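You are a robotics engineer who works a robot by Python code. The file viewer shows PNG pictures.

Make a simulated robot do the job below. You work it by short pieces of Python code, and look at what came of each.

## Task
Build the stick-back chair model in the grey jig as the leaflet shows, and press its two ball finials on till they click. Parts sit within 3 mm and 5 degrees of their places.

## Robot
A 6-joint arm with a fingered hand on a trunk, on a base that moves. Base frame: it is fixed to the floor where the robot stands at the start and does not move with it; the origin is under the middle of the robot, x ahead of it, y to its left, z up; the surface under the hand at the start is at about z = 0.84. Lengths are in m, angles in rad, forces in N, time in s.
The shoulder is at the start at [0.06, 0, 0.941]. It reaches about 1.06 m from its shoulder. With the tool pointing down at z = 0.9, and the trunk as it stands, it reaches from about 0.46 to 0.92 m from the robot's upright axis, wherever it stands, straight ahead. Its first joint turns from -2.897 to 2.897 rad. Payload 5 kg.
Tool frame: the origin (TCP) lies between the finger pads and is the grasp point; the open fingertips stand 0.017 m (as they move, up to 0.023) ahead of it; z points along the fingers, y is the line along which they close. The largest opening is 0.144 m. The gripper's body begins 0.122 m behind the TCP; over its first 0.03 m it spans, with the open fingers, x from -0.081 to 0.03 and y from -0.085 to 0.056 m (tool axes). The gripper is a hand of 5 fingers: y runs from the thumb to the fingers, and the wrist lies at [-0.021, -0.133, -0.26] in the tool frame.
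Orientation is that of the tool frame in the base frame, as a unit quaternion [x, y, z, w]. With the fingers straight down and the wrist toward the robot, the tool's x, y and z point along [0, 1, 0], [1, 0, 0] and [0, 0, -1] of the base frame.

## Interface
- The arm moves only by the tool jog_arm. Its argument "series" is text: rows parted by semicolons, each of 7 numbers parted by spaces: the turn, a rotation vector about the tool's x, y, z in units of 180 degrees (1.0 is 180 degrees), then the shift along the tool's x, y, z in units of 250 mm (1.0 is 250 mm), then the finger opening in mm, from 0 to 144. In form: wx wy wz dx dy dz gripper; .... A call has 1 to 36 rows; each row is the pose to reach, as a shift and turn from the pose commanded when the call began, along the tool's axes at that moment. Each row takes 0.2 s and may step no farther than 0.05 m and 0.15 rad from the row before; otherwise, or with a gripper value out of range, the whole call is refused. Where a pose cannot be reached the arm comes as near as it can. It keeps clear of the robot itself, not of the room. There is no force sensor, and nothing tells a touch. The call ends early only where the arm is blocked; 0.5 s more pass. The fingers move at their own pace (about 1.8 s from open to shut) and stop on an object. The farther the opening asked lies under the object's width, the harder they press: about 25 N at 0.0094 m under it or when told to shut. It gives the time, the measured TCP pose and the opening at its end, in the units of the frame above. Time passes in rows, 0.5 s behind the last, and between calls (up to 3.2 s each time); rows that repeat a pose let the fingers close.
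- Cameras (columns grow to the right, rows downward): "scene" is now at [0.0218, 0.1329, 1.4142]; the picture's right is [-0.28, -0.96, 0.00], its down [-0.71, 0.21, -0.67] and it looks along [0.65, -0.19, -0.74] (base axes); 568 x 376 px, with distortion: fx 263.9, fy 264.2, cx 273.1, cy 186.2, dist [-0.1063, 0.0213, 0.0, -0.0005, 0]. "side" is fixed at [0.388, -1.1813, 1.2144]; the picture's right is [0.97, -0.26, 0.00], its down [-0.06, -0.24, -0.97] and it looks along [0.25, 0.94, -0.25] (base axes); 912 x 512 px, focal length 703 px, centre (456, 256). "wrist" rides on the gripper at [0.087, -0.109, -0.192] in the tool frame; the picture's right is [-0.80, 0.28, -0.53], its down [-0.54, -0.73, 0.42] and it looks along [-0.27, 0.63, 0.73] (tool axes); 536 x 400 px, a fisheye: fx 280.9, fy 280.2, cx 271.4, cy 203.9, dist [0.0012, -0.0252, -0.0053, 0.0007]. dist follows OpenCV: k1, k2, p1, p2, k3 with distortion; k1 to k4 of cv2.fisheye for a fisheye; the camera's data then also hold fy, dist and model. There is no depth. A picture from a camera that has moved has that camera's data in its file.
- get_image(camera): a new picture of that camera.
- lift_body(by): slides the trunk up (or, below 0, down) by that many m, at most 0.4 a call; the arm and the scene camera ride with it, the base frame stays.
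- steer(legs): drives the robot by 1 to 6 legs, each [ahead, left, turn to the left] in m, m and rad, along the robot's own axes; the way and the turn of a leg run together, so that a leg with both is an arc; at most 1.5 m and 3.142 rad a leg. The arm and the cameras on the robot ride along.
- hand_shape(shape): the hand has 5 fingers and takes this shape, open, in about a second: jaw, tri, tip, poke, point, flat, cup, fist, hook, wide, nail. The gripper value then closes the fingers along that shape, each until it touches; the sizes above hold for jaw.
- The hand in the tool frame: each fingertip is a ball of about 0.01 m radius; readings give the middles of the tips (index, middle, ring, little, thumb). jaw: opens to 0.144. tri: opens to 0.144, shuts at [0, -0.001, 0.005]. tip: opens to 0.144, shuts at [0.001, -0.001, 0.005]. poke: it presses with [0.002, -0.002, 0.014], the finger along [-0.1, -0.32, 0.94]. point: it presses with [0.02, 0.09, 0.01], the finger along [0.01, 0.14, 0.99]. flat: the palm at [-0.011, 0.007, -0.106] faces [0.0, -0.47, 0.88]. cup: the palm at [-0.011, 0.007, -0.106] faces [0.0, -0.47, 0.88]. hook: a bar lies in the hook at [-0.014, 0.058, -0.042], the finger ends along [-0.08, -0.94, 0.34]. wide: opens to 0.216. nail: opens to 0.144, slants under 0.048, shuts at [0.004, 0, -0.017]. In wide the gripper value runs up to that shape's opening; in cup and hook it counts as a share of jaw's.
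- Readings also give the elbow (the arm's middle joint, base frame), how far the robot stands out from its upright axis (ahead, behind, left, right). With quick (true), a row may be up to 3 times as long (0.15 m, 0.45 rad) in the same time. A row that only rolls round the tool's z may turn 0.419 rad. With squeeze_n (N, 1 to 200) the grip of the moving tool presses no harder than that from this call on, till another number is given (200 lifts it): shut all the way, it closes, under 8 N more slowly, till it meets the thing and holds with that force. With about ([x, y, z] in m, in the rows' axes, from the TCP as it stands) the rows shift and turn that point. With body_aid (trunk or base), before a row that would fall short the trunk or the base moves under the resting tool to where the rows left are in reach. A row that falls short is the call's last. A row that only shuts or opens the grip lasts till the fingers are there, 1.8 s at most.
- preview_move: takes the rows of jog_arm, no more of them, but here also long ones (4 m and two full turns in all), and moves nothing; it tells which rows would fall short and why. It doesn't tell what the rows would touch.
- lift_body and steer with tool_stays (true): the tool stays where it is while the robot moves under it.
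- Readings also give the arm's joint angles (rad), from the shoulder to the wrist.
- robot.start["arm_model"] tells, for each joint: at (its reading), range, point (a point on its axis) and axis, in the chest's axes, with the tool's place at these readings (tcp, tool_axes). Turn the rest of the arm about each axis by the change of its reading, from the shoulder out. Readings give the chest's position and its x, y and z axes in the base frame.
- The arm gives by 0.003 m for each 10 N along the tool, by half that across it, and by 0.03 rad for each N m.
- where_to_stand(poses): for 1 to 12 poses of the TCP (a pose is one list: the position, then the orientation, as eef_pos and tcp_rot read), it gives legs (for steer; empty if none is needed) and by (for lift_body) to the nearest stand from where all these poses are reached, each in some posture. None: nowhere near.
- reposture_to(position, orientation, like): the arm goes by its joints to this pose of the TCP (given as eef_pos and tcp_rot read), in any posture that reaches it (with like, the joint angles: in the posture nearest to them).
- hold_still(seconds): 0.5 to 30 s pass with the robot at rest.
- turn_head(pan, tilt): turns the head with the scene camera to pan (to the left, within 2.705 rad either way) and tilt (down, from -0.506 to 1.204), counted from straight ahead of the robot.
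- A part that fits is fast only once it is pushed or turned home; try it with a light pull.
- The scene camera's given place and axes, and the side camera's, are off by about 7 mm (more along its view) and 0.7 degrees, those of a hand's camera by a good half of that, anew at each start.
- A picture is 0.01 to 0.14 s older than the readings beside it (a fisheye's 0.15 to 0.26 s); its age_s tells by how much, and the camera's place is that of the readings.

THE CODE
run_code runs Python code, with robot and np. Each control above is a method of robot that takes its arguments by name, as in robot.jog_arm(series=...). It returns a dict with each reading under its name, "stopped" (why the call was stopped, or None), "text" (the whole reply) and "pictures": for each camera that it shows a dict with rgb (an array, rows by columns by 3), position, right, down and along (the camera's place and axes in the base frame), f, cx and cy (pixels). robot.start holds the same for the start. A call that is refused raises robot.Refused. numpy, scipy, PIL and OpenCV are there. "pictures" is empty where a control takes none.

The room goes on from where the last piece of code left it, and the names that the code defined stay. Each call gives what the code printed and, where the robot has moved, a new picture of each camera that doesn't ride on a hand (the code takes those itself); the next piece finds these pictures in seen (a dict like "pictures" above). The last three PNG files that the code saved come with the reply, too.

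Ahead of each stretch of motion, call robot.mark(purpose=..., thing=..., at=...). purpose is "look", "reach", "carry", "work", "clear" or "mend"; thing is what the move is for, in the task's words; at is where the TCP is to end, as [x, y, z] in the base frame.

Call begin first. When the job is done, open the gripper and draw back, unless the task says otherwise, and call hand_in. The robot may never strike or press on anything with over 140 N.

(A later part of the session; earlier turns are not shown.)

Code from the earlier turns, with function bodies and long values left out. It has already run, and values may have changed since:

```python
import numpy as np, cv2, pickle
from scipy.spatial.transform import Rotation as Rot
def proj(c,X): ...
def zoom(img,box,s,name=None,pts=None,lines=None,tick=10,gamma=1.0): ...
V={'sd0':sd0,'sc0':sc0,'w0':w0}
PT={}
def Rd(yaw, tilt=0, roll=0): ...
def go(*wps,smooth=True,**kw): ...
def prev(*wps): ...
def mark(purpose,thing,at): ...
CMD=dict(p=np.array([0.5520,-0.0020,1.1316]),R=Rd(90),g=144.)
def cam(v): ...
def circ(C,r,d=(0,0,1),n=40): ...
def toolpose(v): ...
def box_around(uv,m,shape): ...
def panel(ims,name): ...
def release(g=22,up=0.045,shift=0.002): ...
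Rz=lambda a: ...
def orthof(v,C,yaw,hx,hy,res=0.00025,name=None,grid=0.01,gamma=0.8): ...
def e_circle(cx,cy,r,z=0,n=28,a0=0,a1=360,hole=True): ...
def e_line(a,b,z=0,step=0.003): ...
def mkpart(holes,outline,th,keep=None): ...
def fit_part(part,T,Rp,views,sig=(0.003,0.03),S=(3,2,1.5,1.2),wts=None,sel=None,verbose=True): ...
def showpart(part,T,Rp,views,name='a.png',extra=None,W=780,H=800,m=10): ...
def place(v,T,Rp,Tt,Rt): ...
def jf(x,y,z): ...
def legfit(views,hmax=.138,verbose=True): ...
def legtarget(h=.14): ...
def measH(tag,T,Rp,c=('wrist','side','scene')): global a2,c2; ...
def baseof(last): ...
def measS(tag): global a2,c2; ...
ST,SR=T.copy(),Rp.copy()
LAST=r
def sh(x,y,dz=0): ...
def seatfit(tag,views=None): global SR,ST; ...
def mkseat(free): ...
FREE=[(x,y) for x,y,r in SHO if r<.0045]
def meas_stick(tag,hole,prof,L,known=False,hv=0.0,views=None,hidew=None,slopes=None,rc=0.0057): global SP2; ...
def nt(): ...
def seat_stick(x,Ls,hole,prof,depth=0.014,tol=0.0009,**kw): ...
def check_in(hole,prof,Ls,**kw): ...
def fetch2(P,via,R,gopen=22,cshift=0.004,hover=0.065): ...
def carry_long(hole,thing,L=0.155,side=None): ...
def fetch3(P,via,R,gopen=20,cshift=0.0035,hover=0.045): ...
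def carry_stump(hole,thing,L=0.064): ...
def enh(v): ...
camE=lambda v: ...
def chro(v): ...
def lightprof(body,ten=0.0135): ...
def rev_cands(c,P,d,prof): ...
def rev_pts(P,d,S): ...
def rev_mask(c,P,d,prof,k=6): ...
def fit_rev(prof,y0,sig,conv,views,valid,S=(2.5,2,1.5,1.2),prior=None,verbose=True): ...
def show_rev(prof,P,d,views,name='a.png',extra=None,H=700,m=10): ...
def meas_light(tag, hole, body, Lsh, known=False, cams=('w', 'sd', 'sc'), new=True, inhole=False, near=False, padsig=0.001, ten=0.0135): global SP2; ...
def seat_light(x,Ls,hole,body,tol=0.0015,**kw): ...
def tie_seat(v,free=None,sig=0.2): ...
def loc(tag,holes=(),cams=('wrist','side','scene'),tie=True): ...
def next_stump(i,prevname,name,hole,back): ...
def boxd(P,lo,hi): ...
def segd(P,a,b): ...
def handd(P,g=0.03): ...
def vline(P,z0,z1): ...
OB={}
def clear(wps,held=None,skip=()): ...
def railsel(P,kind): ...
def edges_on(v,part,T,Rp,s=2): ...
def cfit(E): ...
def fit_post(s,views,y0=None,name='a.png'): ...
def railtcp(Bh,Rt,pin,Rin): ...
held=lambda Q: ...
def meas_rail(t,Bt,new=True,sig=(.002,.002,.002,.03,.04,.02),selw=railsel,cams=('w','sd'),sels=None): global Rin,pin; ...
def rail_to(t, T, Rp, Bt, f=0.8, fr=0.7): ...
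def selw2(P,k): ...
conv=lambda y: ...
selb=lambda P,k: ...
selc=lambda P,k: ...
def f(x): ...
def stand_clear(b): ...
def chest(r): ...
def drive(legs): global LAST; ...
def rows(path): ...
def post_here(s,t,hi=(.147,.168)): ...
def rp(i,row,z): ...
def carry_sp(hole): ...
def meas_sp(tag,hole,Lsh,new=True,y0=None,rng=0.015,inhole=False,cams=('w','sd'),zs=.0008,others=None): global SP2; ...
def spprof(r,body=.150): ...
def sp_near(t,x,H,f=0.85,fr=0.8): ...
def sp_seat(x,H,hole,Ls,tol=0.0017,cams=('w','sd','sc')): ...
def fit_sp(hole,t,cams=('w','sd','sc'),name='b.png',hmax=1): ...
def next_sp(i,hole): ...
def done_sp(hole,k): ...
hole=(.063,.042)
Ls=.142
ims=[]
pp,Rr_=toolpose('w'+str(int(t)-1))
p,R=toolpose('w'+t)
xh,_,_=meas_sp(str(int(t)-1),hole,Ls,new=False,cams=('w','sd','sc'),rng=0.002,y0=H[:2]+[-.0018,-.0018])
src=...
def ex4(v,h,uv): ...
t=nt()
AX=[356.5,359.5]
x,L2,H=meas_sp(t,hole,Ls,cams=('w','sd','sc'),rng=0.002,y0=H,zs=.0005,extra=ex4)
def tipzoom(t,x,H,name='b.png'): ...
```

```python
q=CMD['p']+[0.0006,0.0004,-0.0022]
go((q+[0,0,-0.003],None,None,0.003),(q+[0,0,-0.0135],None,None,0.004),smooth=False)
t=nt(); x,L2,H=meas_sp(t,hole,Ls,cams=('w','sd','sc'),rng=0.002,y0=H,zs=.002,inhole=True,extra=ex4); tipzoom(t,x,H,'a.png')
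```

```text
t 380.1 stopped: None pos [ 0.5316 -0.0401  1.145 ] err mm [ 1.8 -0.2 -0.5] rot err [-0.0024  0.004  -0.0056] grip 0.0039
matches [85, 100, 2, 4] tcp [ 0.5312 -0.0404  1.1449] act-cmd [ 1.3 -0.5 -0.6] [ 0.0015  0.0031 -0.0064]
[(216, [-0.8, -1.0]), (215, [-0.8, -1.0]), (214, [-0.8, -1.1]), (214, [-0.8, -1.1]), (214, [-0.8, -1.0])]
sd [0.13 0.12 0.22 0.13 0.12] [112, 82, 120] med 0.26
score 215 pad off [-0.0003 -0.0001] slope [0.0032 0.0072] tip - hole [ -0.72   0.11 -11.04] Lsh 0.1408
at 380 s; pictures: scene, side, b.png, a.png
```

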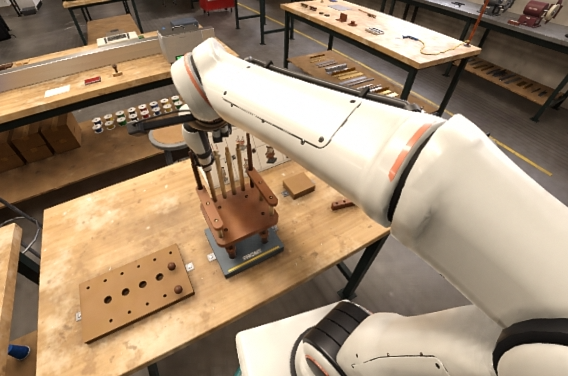

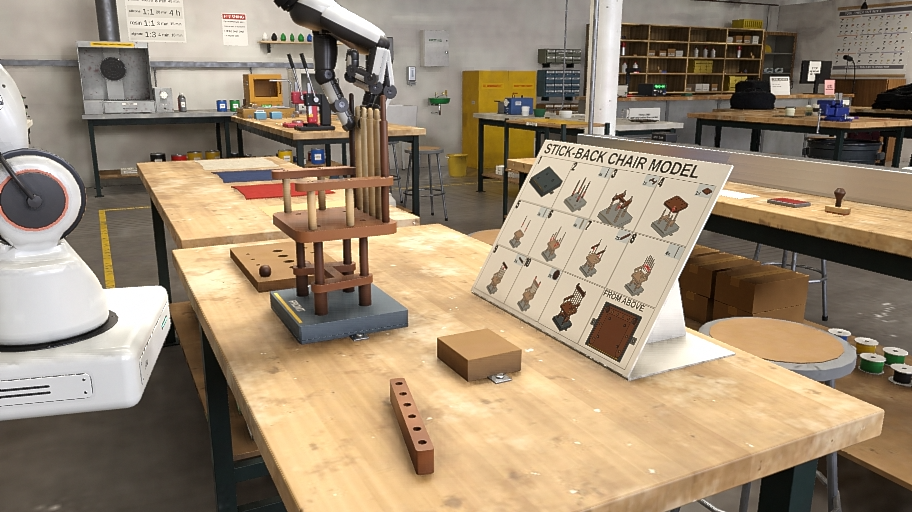

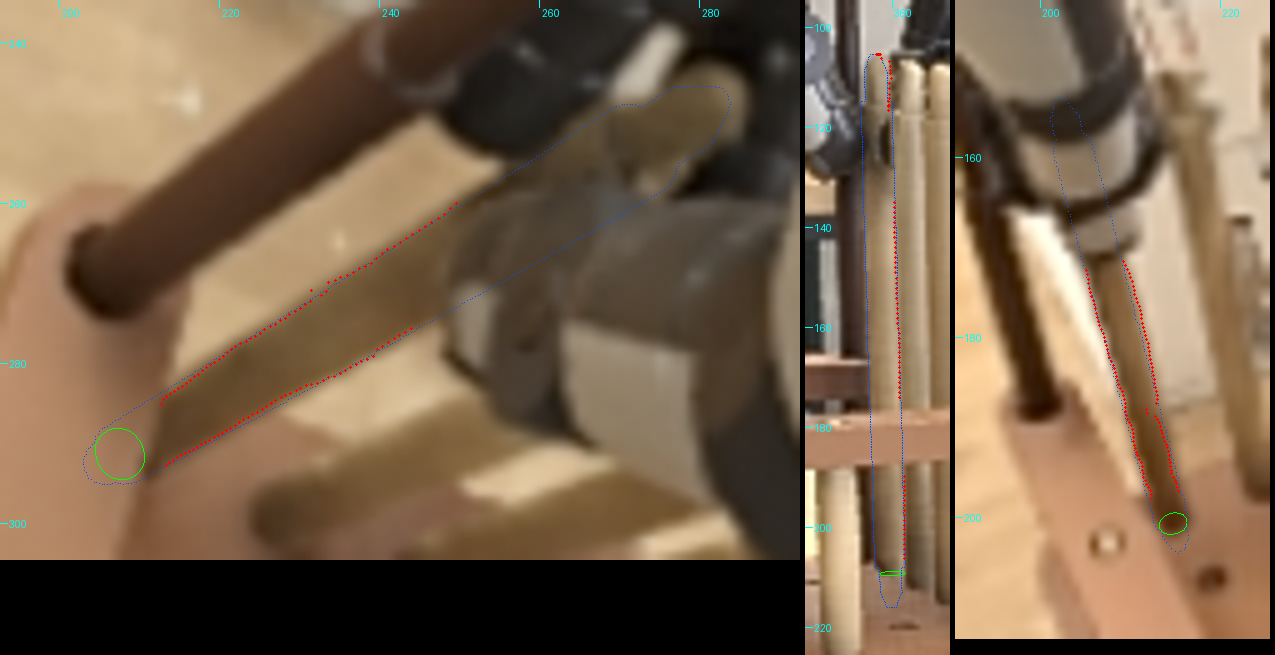

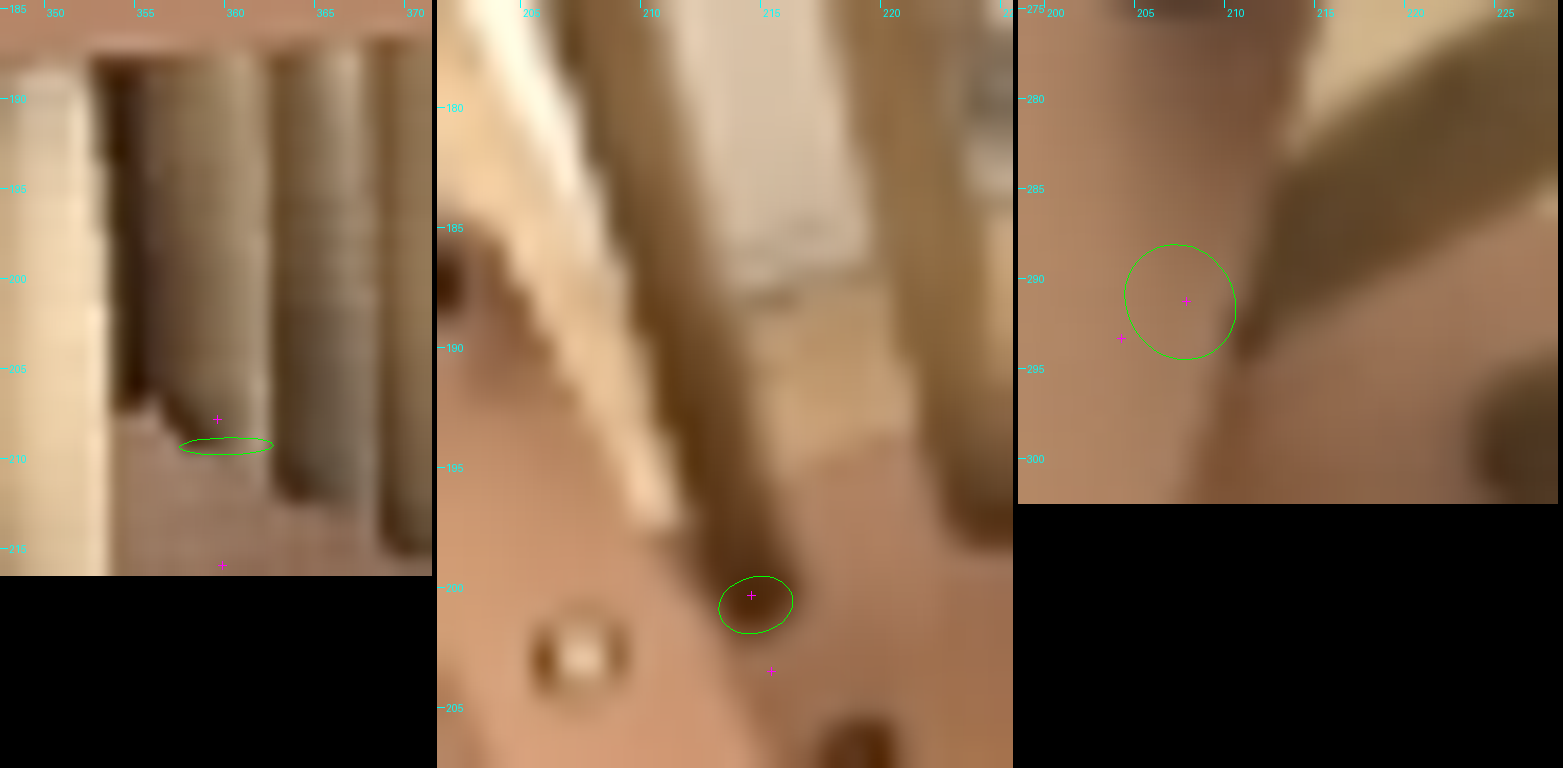

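```python
FREE.remove(hole); w=release(g=20,up=0.072); mark('clear','spindle',w[-1][0]); go(*w)
t=nt(); loc(t); OB['spc3']=vline(sh(*hole),1.0,1.165)
ims=[]
for v,s in (('sd',6),('sc',8),('w',6)):
    c=cam(v+t); tops=np.array([sh(.063,y_,h_) for y_,h_ in [(.07,.1855),(.042,.164),(.014,.164),(-.014,.164),(-.042,.164),(-.07,.1855)]]); bots=np.array([sh(.063,y_,0) for y_ in (.07,.042,.014,-.014,-.042,-.07)])
    uv=proj(c,np.r_[tops,bots]); ims.append(zoom(V[v+t]['rgb'],box_around(uv,14,V[v+t]['rgb'].shape),s,pts=uv,tick=20,gamma=.85))
panel(ims,'a.png')
for k in range(1,7): print(k,PT['c%d'%k])
```

```text
t 383.2 stopped: None pos [ 0.5332 -0.04    1.217 ] err mm [ 1.4 -0.3 -0.6] rot err [-0.0009  0.0027 -0.0084] grip 0.0203
matches [85, 104, 3, 4] tcp [ 0.5332 -0.0394  1.2159] act-cmd [ 1.4  0.2 -1.7] [-0.0002  0.0026 -0.0064]
1 [ 0.5226 -0.4267  0.8658]
2 [ 0.522  -0.4546  0.8658]
3 [ 0.521  -0.4827  0.8658]
4 [ 0.5206 -0.5106  0.8658]
5 [ 0.5198 -0.5389  0.8658]
6 [ 0.5192 -0.5665  0.8658]
at 383 s; pictures: scene, side
```

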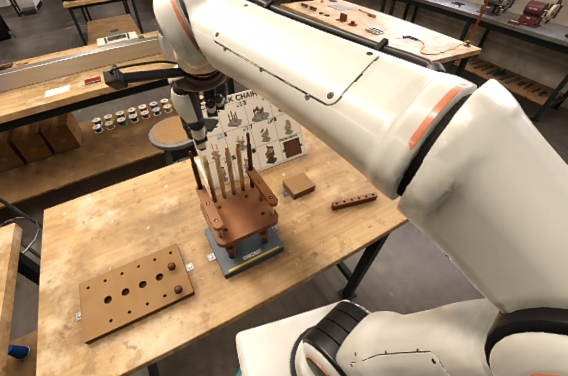

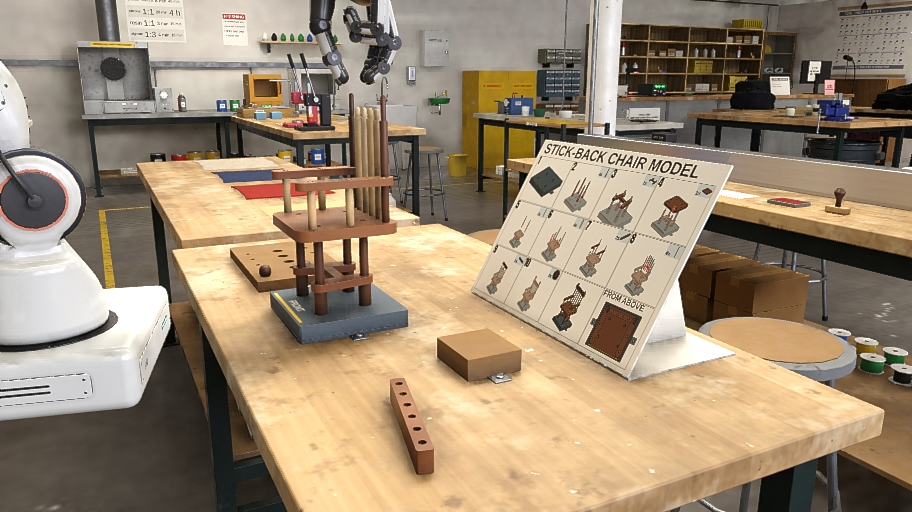

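```python
print([i.size for i in ims])
panel([ims[0],ims[1]],'a.png')
c=cam('w'+t); zoom(V['w'+t]['rgb'],(150,220,330,380),6,'b.png',pts=proj(c,np.r_[tops,bots]),tick=20)
CC=np.mean([PT['c%d'%k] for k in range(1,7)],0); yc=np.degrees(np.arctan2(*(PT['c1']-PT['c6'])[[1,0]])); print(CC,yc)
o1=orthof('w20',CC,yc,.1,.03,res=.0002); o2=orthof('sd'+t,CC,yc,.1,.03,res=.0002); o3=orthof('w'+str(int(t)-22),CC,yc,.1,.03,res=.0002) if 'w'+str(int(t)-22) in V else o2
panel([o1,o2,o3,zoom(V['sd'+t]['rgb'],(380,370,445,480),9,tick=20)],'c.png')
```

```text
[(378, 942), (720, 800), (1152, 582)]
[ 0.5208 -0.4967  0.8658] 88.5911764184375
at 383 s; pictures: a.png, b.png, c.png
```

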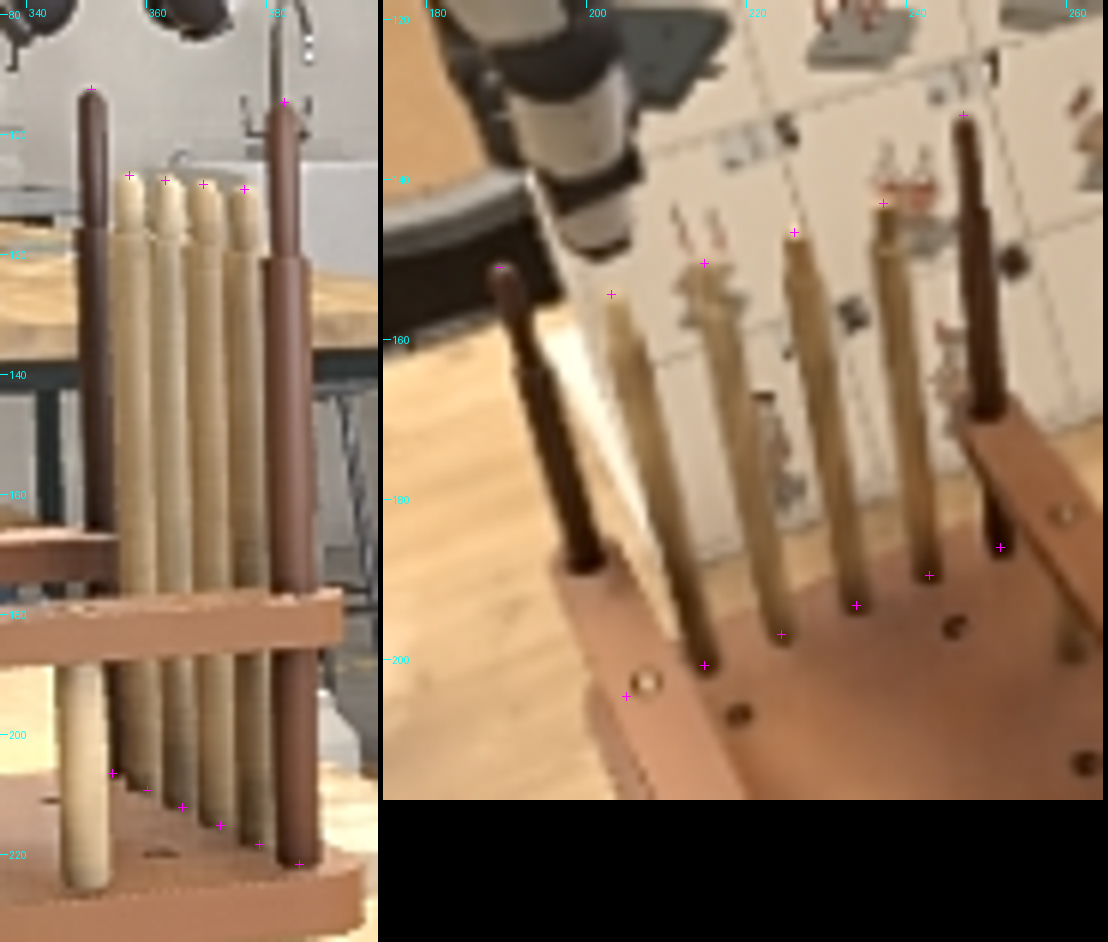

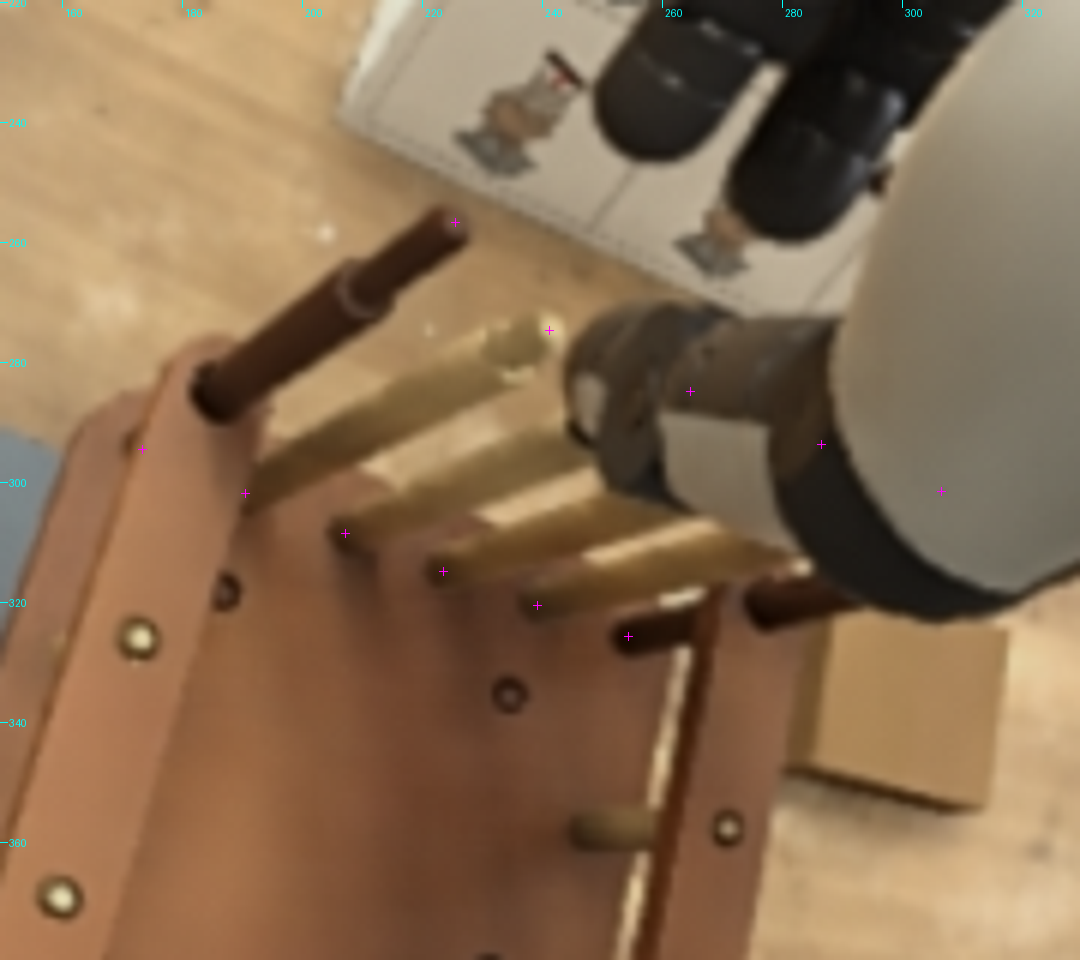

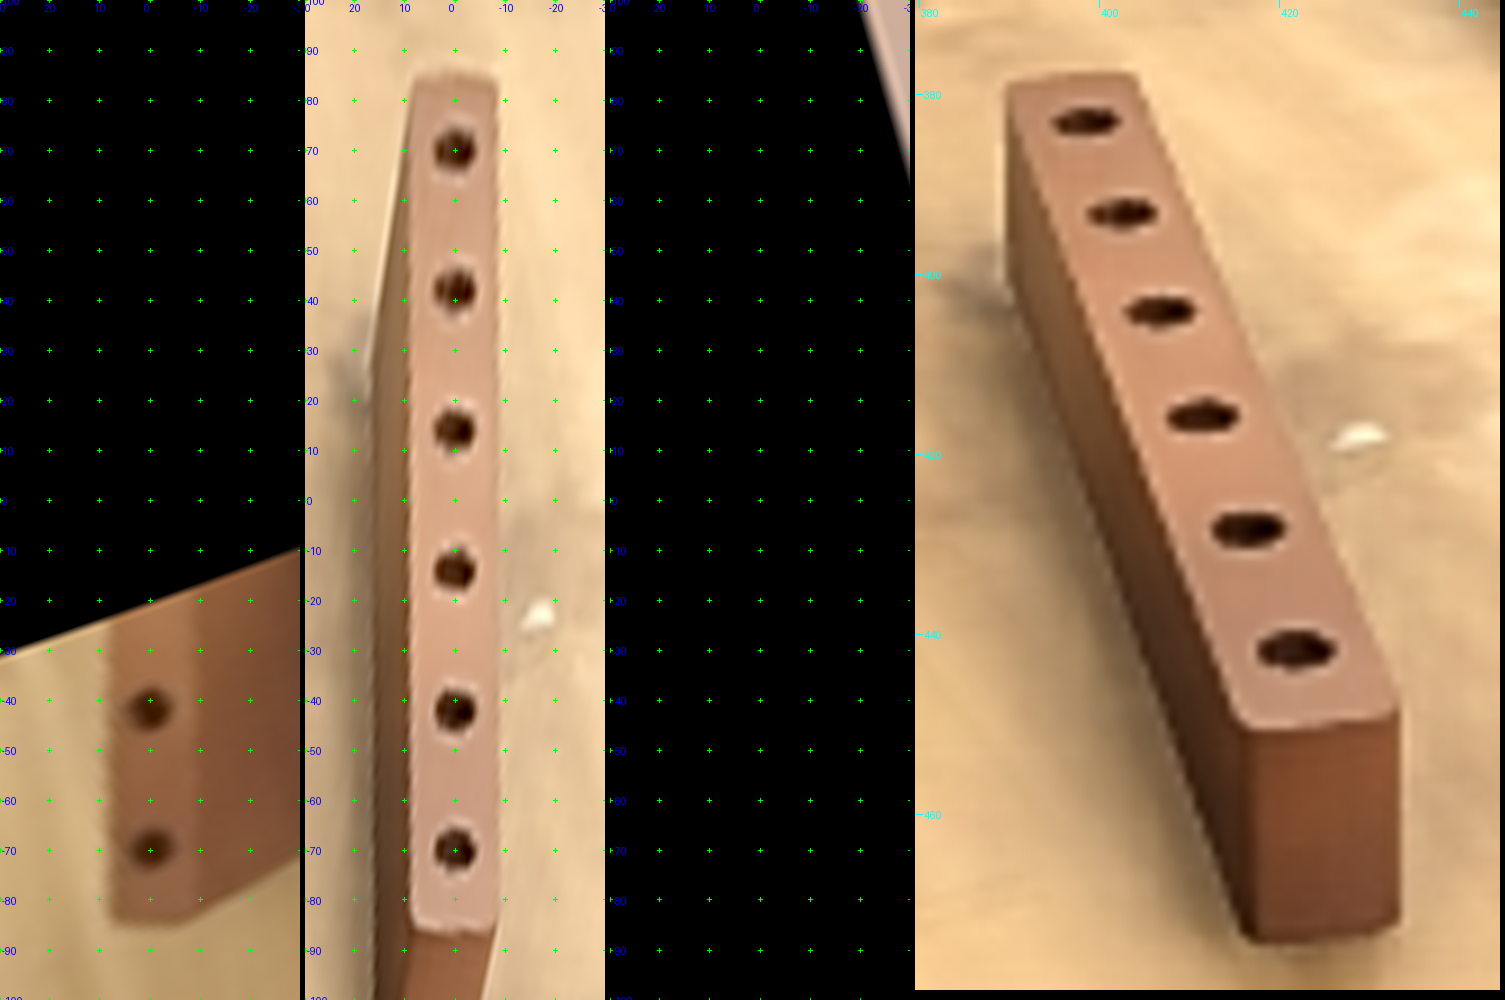

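```python
Rc1=Rd(yc,0,-2.5); Gc=np.r_[CC[:2],0.8605]+[-.001,.001,0]
w=[(sh(.063,-.02,.226),Rd(96),24,0.03),(sh(.05,-.16,.215),Rd(94),30,0.04),((.525,-.46,1.0),Rc1,36,0.045),(Gc+[0,0,.07],Rc1,36,0.035),(Gc+[0,0,.035],Rc1,36,0.018)]
clear(w); prev(*w)
mark('reach','crest rail',Gc)
go(*w)
t=nt(); p,R=loc(t)
HX=(.07,.042,.014,-.014,-.042,-.07)
CREST=mkpart([e_circle(x_,0,.0043,n=18) for x_ in HX],[e_line((-.083,-.0088),(.083,-.0088)),e_line((.086,-.006),(.086,.006),step=.002),e_line((.083,.0088),(-.083,.0088)),e_line((-.086,.006),(-.086,-.006),step=.002)],.026)
Tc,Rpc=fit_part(CREST,CC,Rz(yc),['w'+t,'sd'+t],sig=(.002,.002,.0005,.002,.002,.02),sel={'w'+t:lambda P,k:P[:,0]>0.005})
showpart(CREST,Tc,Rpc,['w'+t,'sd'+t],'a.png'); print('crest in tool',R.T@(Tc-p),R.T@Rpc[:,0])
```

```text
21 rows; clearance mm {'post1': (5, 0), 'post-1': (9, 6), 'spc3': (26, 0), 'spc2': (27, 0), 'spc0': (30, 5), 'spc1': (31, 2)}
21 every row is in reach
fingertips at the last pose, as now bent (base frame): [[0.539, -0.485, 0.891], [0.538, -0.51, 0.891], [0.504, -0.531, 0.973], [0.501, -0.548, 0.983], [0.497, -0.496, 0.891]]
t 388.5 stopped: None pos [ 0.5192 -0.4985  0.8964] err mm [-0.6 -2.8  0.9] rot err [ 0.0022  0.0026 -0.0079] grip 0.0351
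matches [62, 103] tcp [ 0.5183 -0.4971  0.8946] act-cmd [-1.6 -1.4 -0.9] [ 0.0028  0.0011 -0.0065]
part at [ 0.5206 -0.4967  0.8658] yaw 88.68 up [-0.001   0.0012] sd [0.03 0.05 0.05 0.72 1.82 0.55] [112, 237] med 0.12
crest in tool [0.0004 0.0011 0.0289] [ 1.     -0.0083  0.0036]
at 389 s; pictures: scene, side, a.png
```

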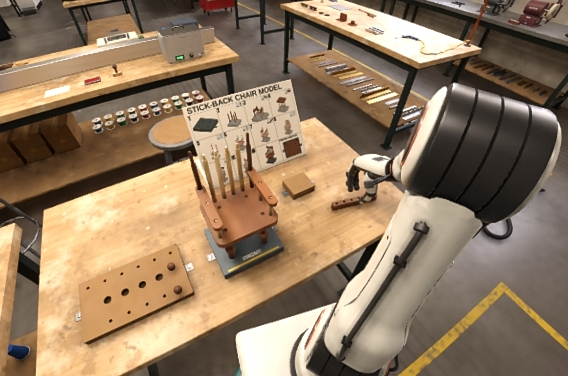

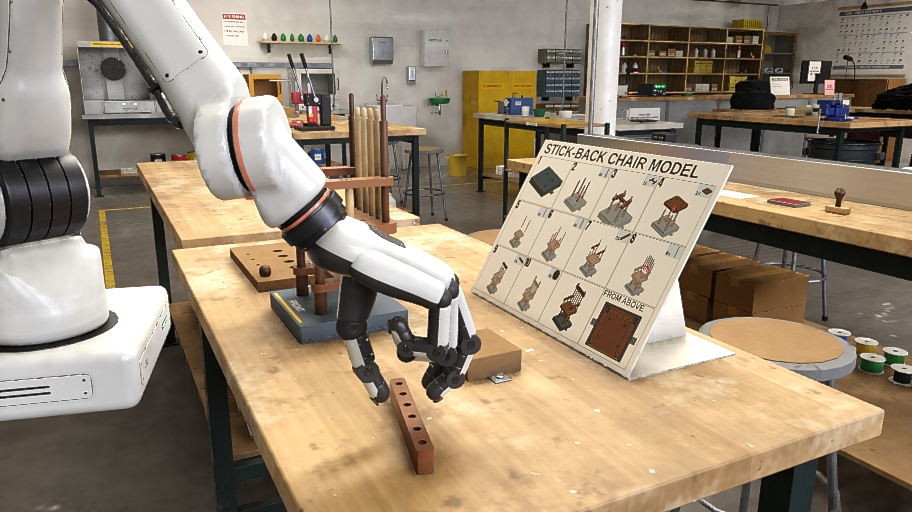

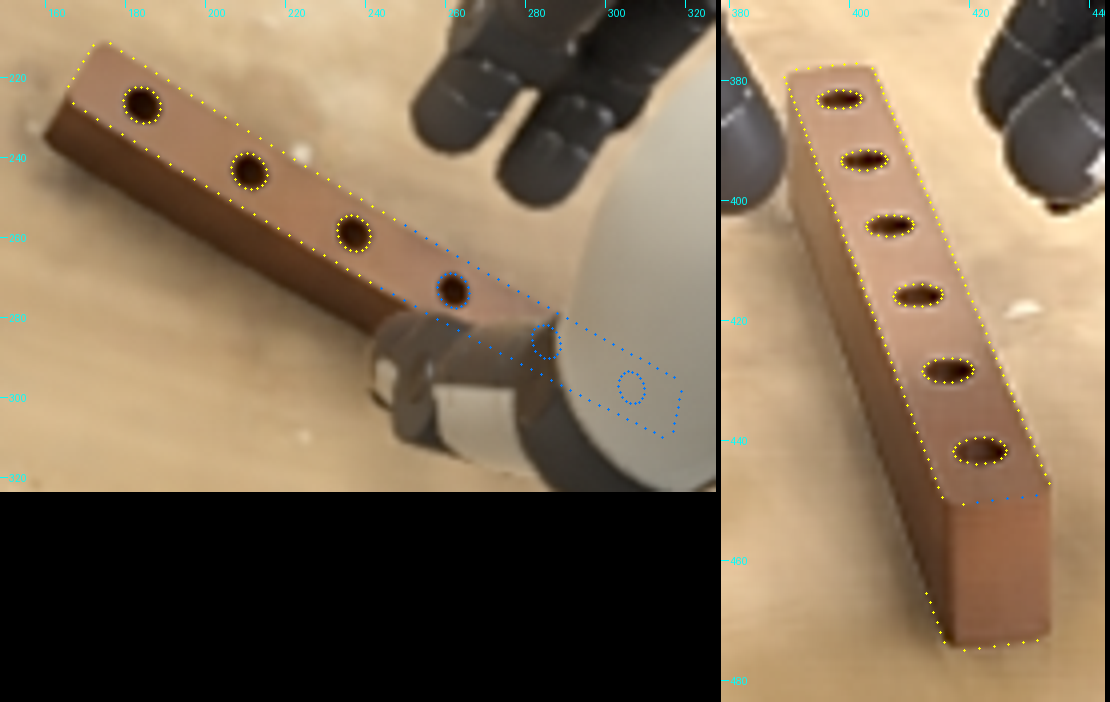

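```python
e=CMD['R'][:,1]*[1,1,0]; q=CMD['p']+e*0.0018+[0,0,-0.0348]; Rq=Rz(0.3)@CMD['R']
go((q+[0,0,0.01],Rq,32,0.012),(q,None,28,0.005))
t=nt(); p,R=loc(t,cams=('wrist',)); tt=R.T@(Tc-p); print('crest in tool',tt)
go((CMD['p']+e*(tt[1]-.0005)*.7+[0,0,np.clip(.8606-p[2],-.002,.002)*.7],None,20,0.002,2),(None,None,0,0.01,2),smooth=False,squeeze_n=12)
t=nt(); p,R=loc(t); print(LAST['fingertips'])
selcw=lambda P,k:(P[:,0]>0.03)|((k==0)&(P[:,0]>-0.02))|((k==1)&(P[:,0]>0.02))
T,Rp=fit_part(CREST,Tc,Rpc,['w'+t,'sd'+t],sig=(.002,.002,.0005,.02,.01,.02),sel={'w'+t:selcw,'sd'+t:lambda P,k:(P[:,0]<-.03)})
pin,Rin=R.T@(T-p),R.T@Rp; print(pin,Rin); showpart(CREST,T,Rp,['w'+t,'sd'+t],'a.png')
```

```text
t 390.2 stopped: None pos [ 0.5193 -0.4971  0.8612] err mm [-2.3 -1.4  0.5] rot err [ 0.0006  0.0012 -0.0089] grip 0.0298
matches [54] tcp [ 0.5205 -0.4965  0.8597] act-cmd [-1.2 -0.7 -1. ] [ 0.0034  0.0019 -0.0106]
crest in tool [-0.0002  0.0004 -0.0061]
t 392.5 stopped: None pos [ 0.5202 -0.4973  0.8611] err mm [-1.4 -1.6 -0.2] rot err [ 0.0006  0.0012 -0.0089] grip 0.0196
matches [55, 101] tcp [ 0.5191 -0.4963  0.8602] act-cmd [-2.5 -0.6 -1.2] [ 0.0031  0.0005 -0.0111]
[[0.012, 0.0183, 0.0053], [-0.0129, 0.0172, 0.0046], [-0.035, -0.0096, -0.0905], [-0.0522, -0.0096, -0.0982], [0.0, -0.0168, 0.0025]]
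part at [ 0.5195 -0.4971  0.8661] yaw 84.71 up [-0.002   0.0004] sd [0.1  0.06 0.14 2.58 5.   1.73] [117, 76] med 0.14
[-0.0008  0.0008 -0.0059] [[ 0.9981  0.0618  0.0035]
 [ 0.0616 -0.9973  0.041 ]
 [ 0.006  -0.0407 -0.9992]]
at 393 s; pictures: scene, side, a.png
```

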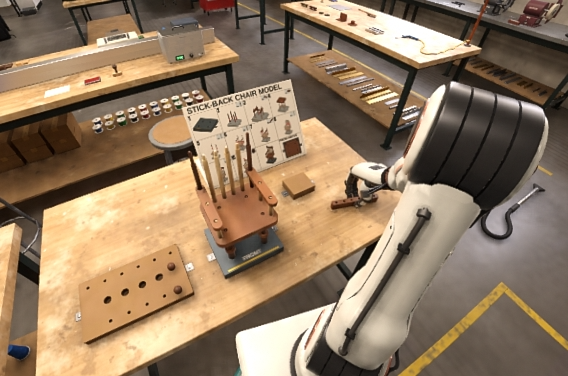

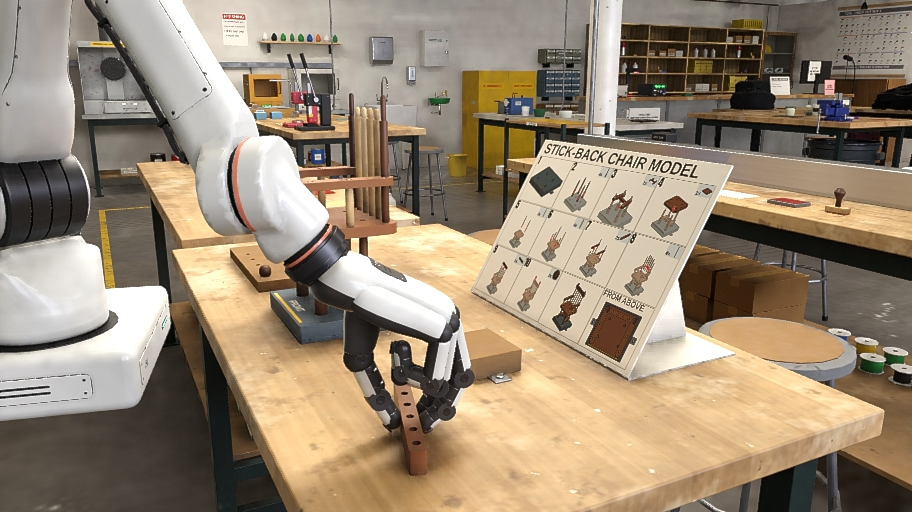

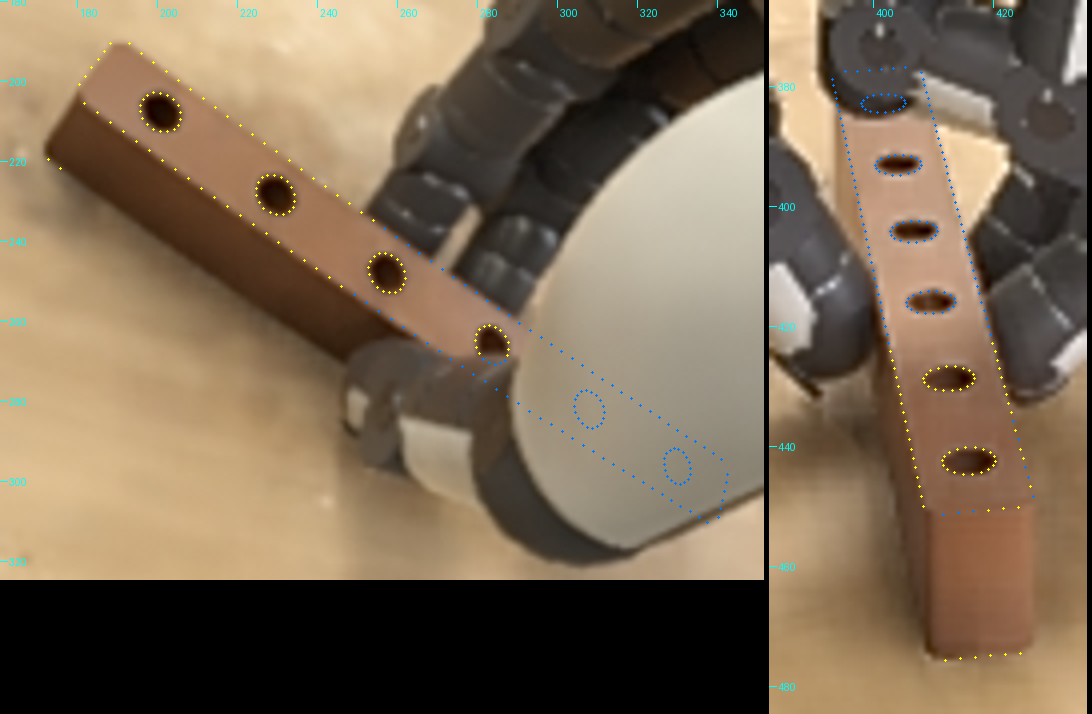

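```python
Rgc=Rz(101.95)
Tt=sh(.063,0,.1855+.012+.026)+[-.0003,-.0003,0]
Rh=Rgc@Rin.T; ph=Tt-Rh@pin+[-.001,.001,0]; print(ph)
p0=CMD['p'].copy()
mark('carry','crest rail',sh(.063,0,.149+.026-.006))
heldc=lambda Q:boxd(Q,(-.087,-.012,-.007),(.087,.012,.022))
w=[(p0+[0,0,0.012],None,None,0.006),(p0+[0.003,0.01,0.08],None,None,0.02),((.555,-.36,1.17),Rd(98,0,-2.5),None,0.035),(sh(.063,-.15,.24),Rh,None,0.035),(ph+[0,0,.018],Rh,None,0.03),(ph,Rh,None,0.007)]
clear(w,heldc); go(*w)
def meas_crest(t,hb,new=True,sig=(.002,.002,.002,.04,.04,.05),cams=('w','sd','sc'),selw=None,S=(4,3,2,1.5,1.2),holes=True):
    global pin,Rin
    p,R=loc(t) if new else toolpose('w'+t)
    vs=[c+t for c in cams]
    T,Rp=fit_part(CREST,p+R@pin,R@Rin,vs,sig=sig,S=S,sel={'w'+t:selw or selcw,'sd'+t:lambda P,k:(k>0)&((P[:,0]<-.035)),'sc'+t:lambda P,k:(np.abs(P[:,0])>.033)})
    pin,Rin=R.T@(T-p),R.T@Rp; print('in tool',pin,'rot (chair axes)',np.round(SR.T@Rot.from_matrix(Rp@Rgc.T).as_rotvec(),4))
    for x_ in (.07,-.07): print('  lower mouth - target',x_,np.round(SR.T@(T+Rp@[x_,0,-.026]-sh(.063,x_,hb)-[-.0003,-.0003,0])*1000,2))
    showpart(CREST,T,Rp,vs,'a.png',W=600,extra=[circ(sh(.063,y_,.1855),.0035) for y_ in(.07,-.07)]); return T,Rp
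t=nt(); T,Rp=meas_crest(t,.1855)
```

```text
[ 0.5414 -0.0813  1.2192]
30 rows; clearance mm {'hpost-1': (4, 29), 'hpost1': (5, 29), 'hspc0': (23, 29), 'hspc1': (26, 29), 'hspc2': (26, 29), 'post-1': (26, 23)}
t 399.6 stopped: None pos [ 0.5425 -0.0822  1.2188] err mm [ 1.1 -0.9 -0.4] rot err [ 0.0012 -0.0006 -0.0065] grip 0.0175
matches [77, 110, 4, 4] tcp [ 0.5423 -0.0811  1.2182] act-cmd [ 0.9  0.2 -1. ] [ 0.0034  0.0008 -0.0064]
part at [ 0.5429 -0.0821  1.2232] yaw 102.61 up [-0.0008 -0.0144] sd [0.1  0.05 0.1  1.67 3.08 1.53] [131, 35, 171] med 0.15
in tool [-0.001   0.0006 -0.005 ] rot (chair axes) [ 0.0139 -0.0038  0.0116]
  lower mouth - target 0.07 [-0.66  1.25 10.99]
  lower mouth - target -0.07 [0.95 1.27 9.31]
at 400 s; pictures: scene, side, a.png
```

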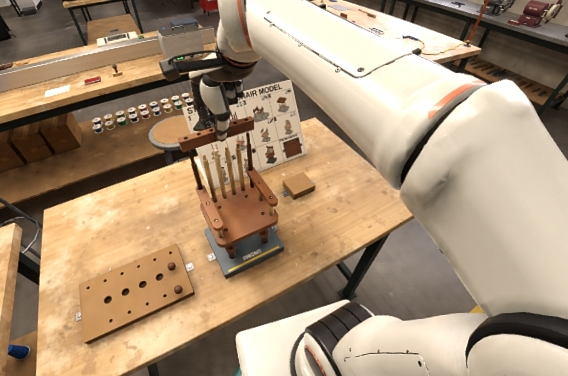

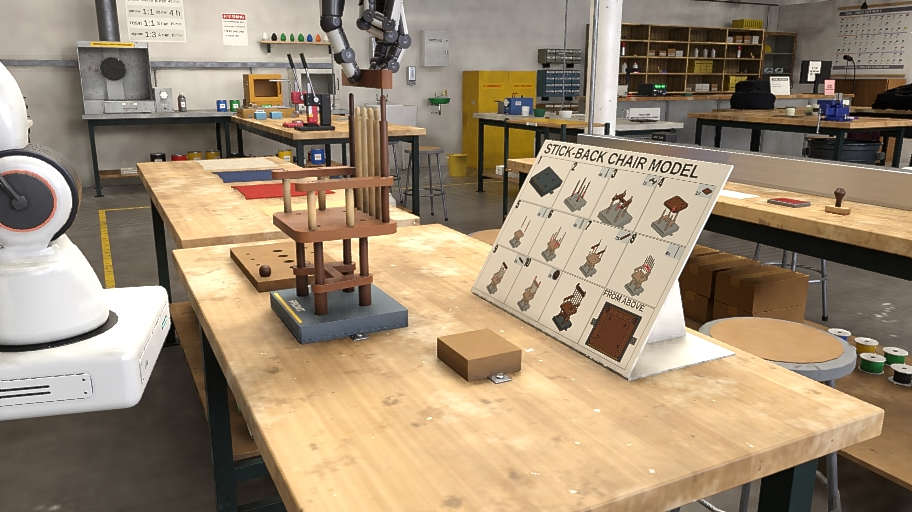

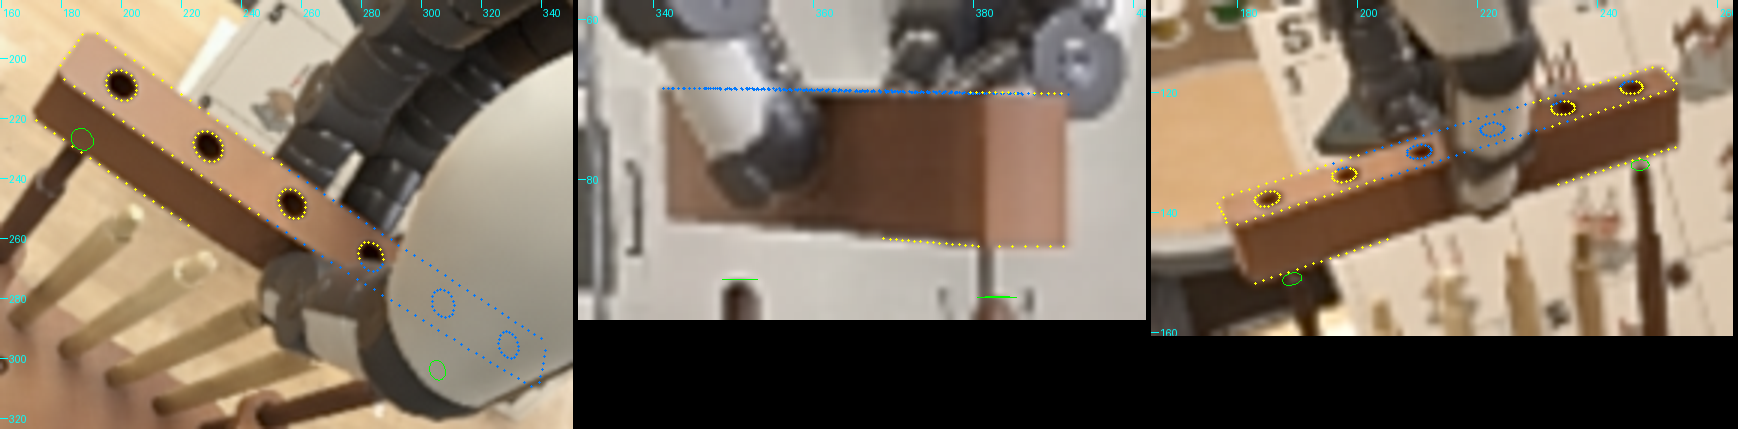

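```python
def crest_to(t,T,Rp,hb,f=0.8,fr=0.8):
    Rc=Rot.from_rotvec(Rot.from_matrix(Rgc@Rp.T).as_rotvec()*fr).as_matrix(); Rn_=Rc@Rp; Bh=T+Rp@[0,0,-.026]; Bt=sh(.063,0,hb)+[-.0003,-.0003,0]
    Bq=np.r_[Bh[:2]+(Bt[:2]-Bh[:2])*f,Bt[2]]
    return place('w'+t,T,Rp,Bq-Rn_@[0,0,-.026],Rn_)
pn,Rn=crest_to(t,T,Rp,.1855+.003)
go((pn,Rn,None,0.003,2),smooth=False)
t=nt(); T,Rp=meas_crest(t,.1855,sig=(.002,.002,.002,.02,.02,.03),S=(3,2,1.5,1.2))
```

```text
t 400.5 stopped: None pos [ 0.5434 -0.0845  1.2118] err mm [ 1.9 -2.4 -0.2] rot err [ 0.0053  0.002  -0.0074] grip 0.0175
matches [75, 110, 4, 4] tcp [ 0.5427 -0.083   1.2117] act-cmd [ 1.2 -1.  -0.3] [ 0.0064  0.0038 -0.006 ]
part at [ 0.5438 -0.0839  1.2159] yaw 101.98 up [ 0.0085 -0.0039] sd [0.1  0.05 0.1  1.72 3.26 1.58] [130, 43, 170] med 0.20
in tool [-0.0011  0.001  -0.0041] rot (chair axes) [0.0056 0.0075 0.0005]
  lower mouth - target 0.07 [ 0.34 -0.92  3.1 ]
  lower mouth - target -0.07 [ 0.39 -0.92  2.58]
at 401 s; pictures: scene, side, a.png
```

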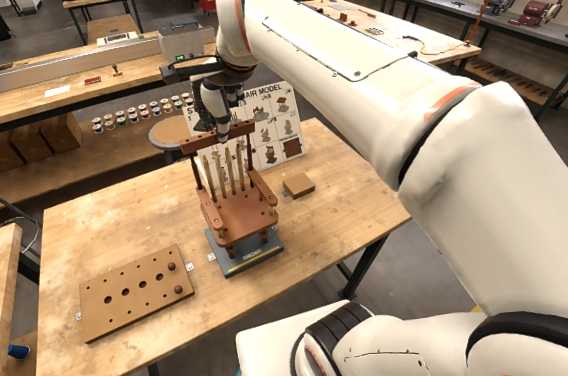

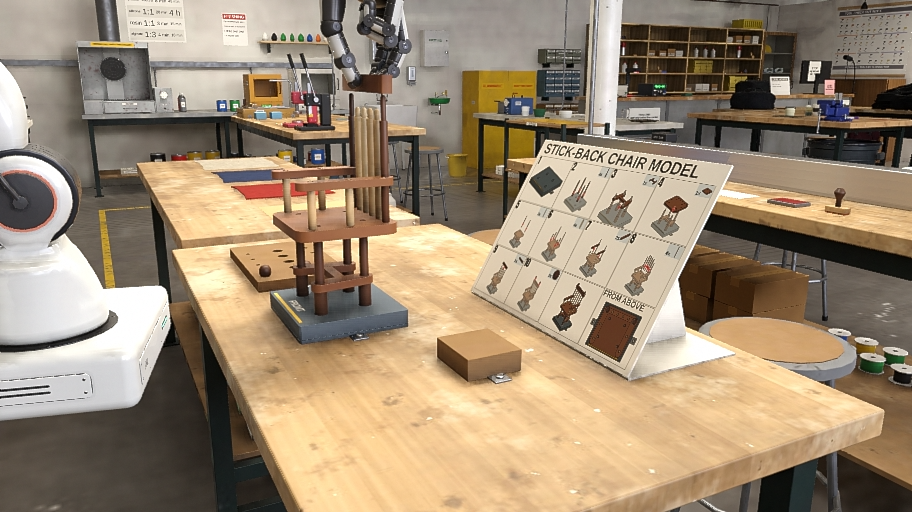

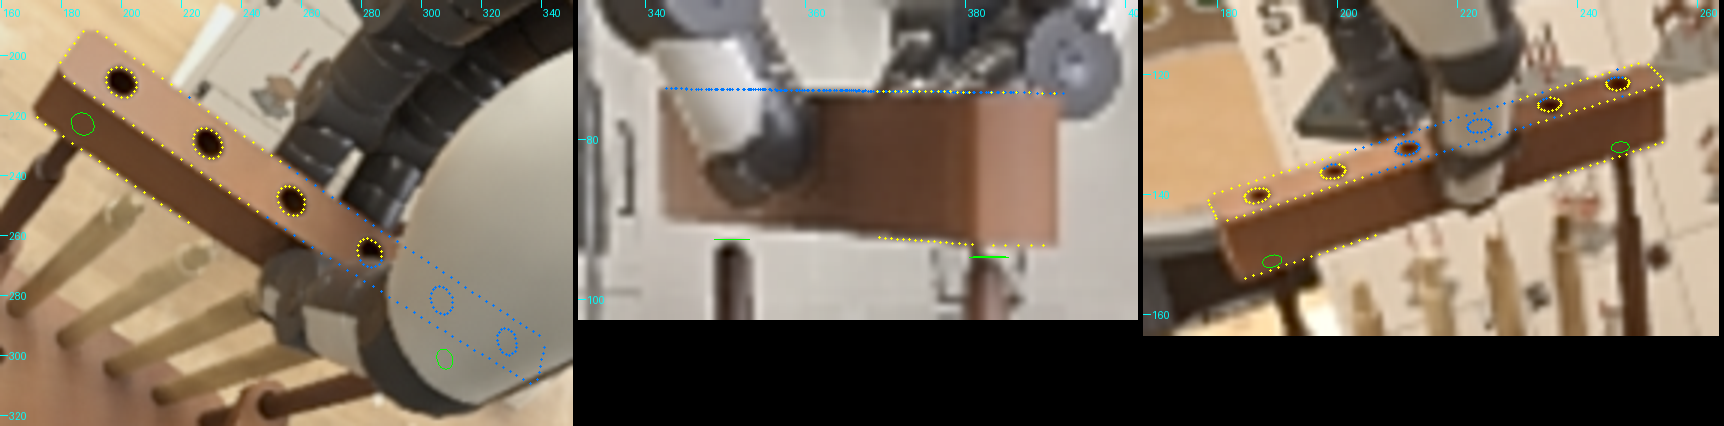

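```python
q=CMD['p']+SR@[-.0002,.0005,0]
go((q+[0,0,-0.003],None,None,0.003),(q+[0,0,-0.009],None,None,0.002),(q+[0,0,-0.0215],None,None,0.004),smooth=False,squeeze_n=10)
t=nt(); T,Rp=meas_crest(t,.164,sig=(.002,.002,.003,.03,.03,.03),S=(3,2,1.5,1.2))
zoom(V['sd'+t]['rgb'],(335,75,400,135),13,'b.png',tick=10)
```

```text
t 402.6 stopped: None pos [ 0.5418 -0.0839  1.192 ] err mm [ 0.6 -2.3  1.5] rot err [-0.0023  0.0052 -0.0048] grip 0.0161
matches [72, 109, 3, 4] tcp [ 0.5411 -0.0826  1.1913] act-cmd [-0.1 -1.   0.8] [-0.0023  0.0047 -0.0058]
part at [ 0.5411 -0.0835  1.1959] yaw 101.60 up [-0.0316  0.0057] sd [0.09 0.05 0.1  1.78 3.18 1.57] [127, 39, 167] med 0.14
in tool [-0.0009 -0.     -0.0045] rot (chair axes) [-0.012  -0.0297 -0.0058]
  lower mouth - target 0.07 [-0.74 -0.53  3.35]
  lower mouth - target -0.07 [-1.6  -0.52  5.29]
at 403 s; pictures: scene, side, a.png, b.png
```

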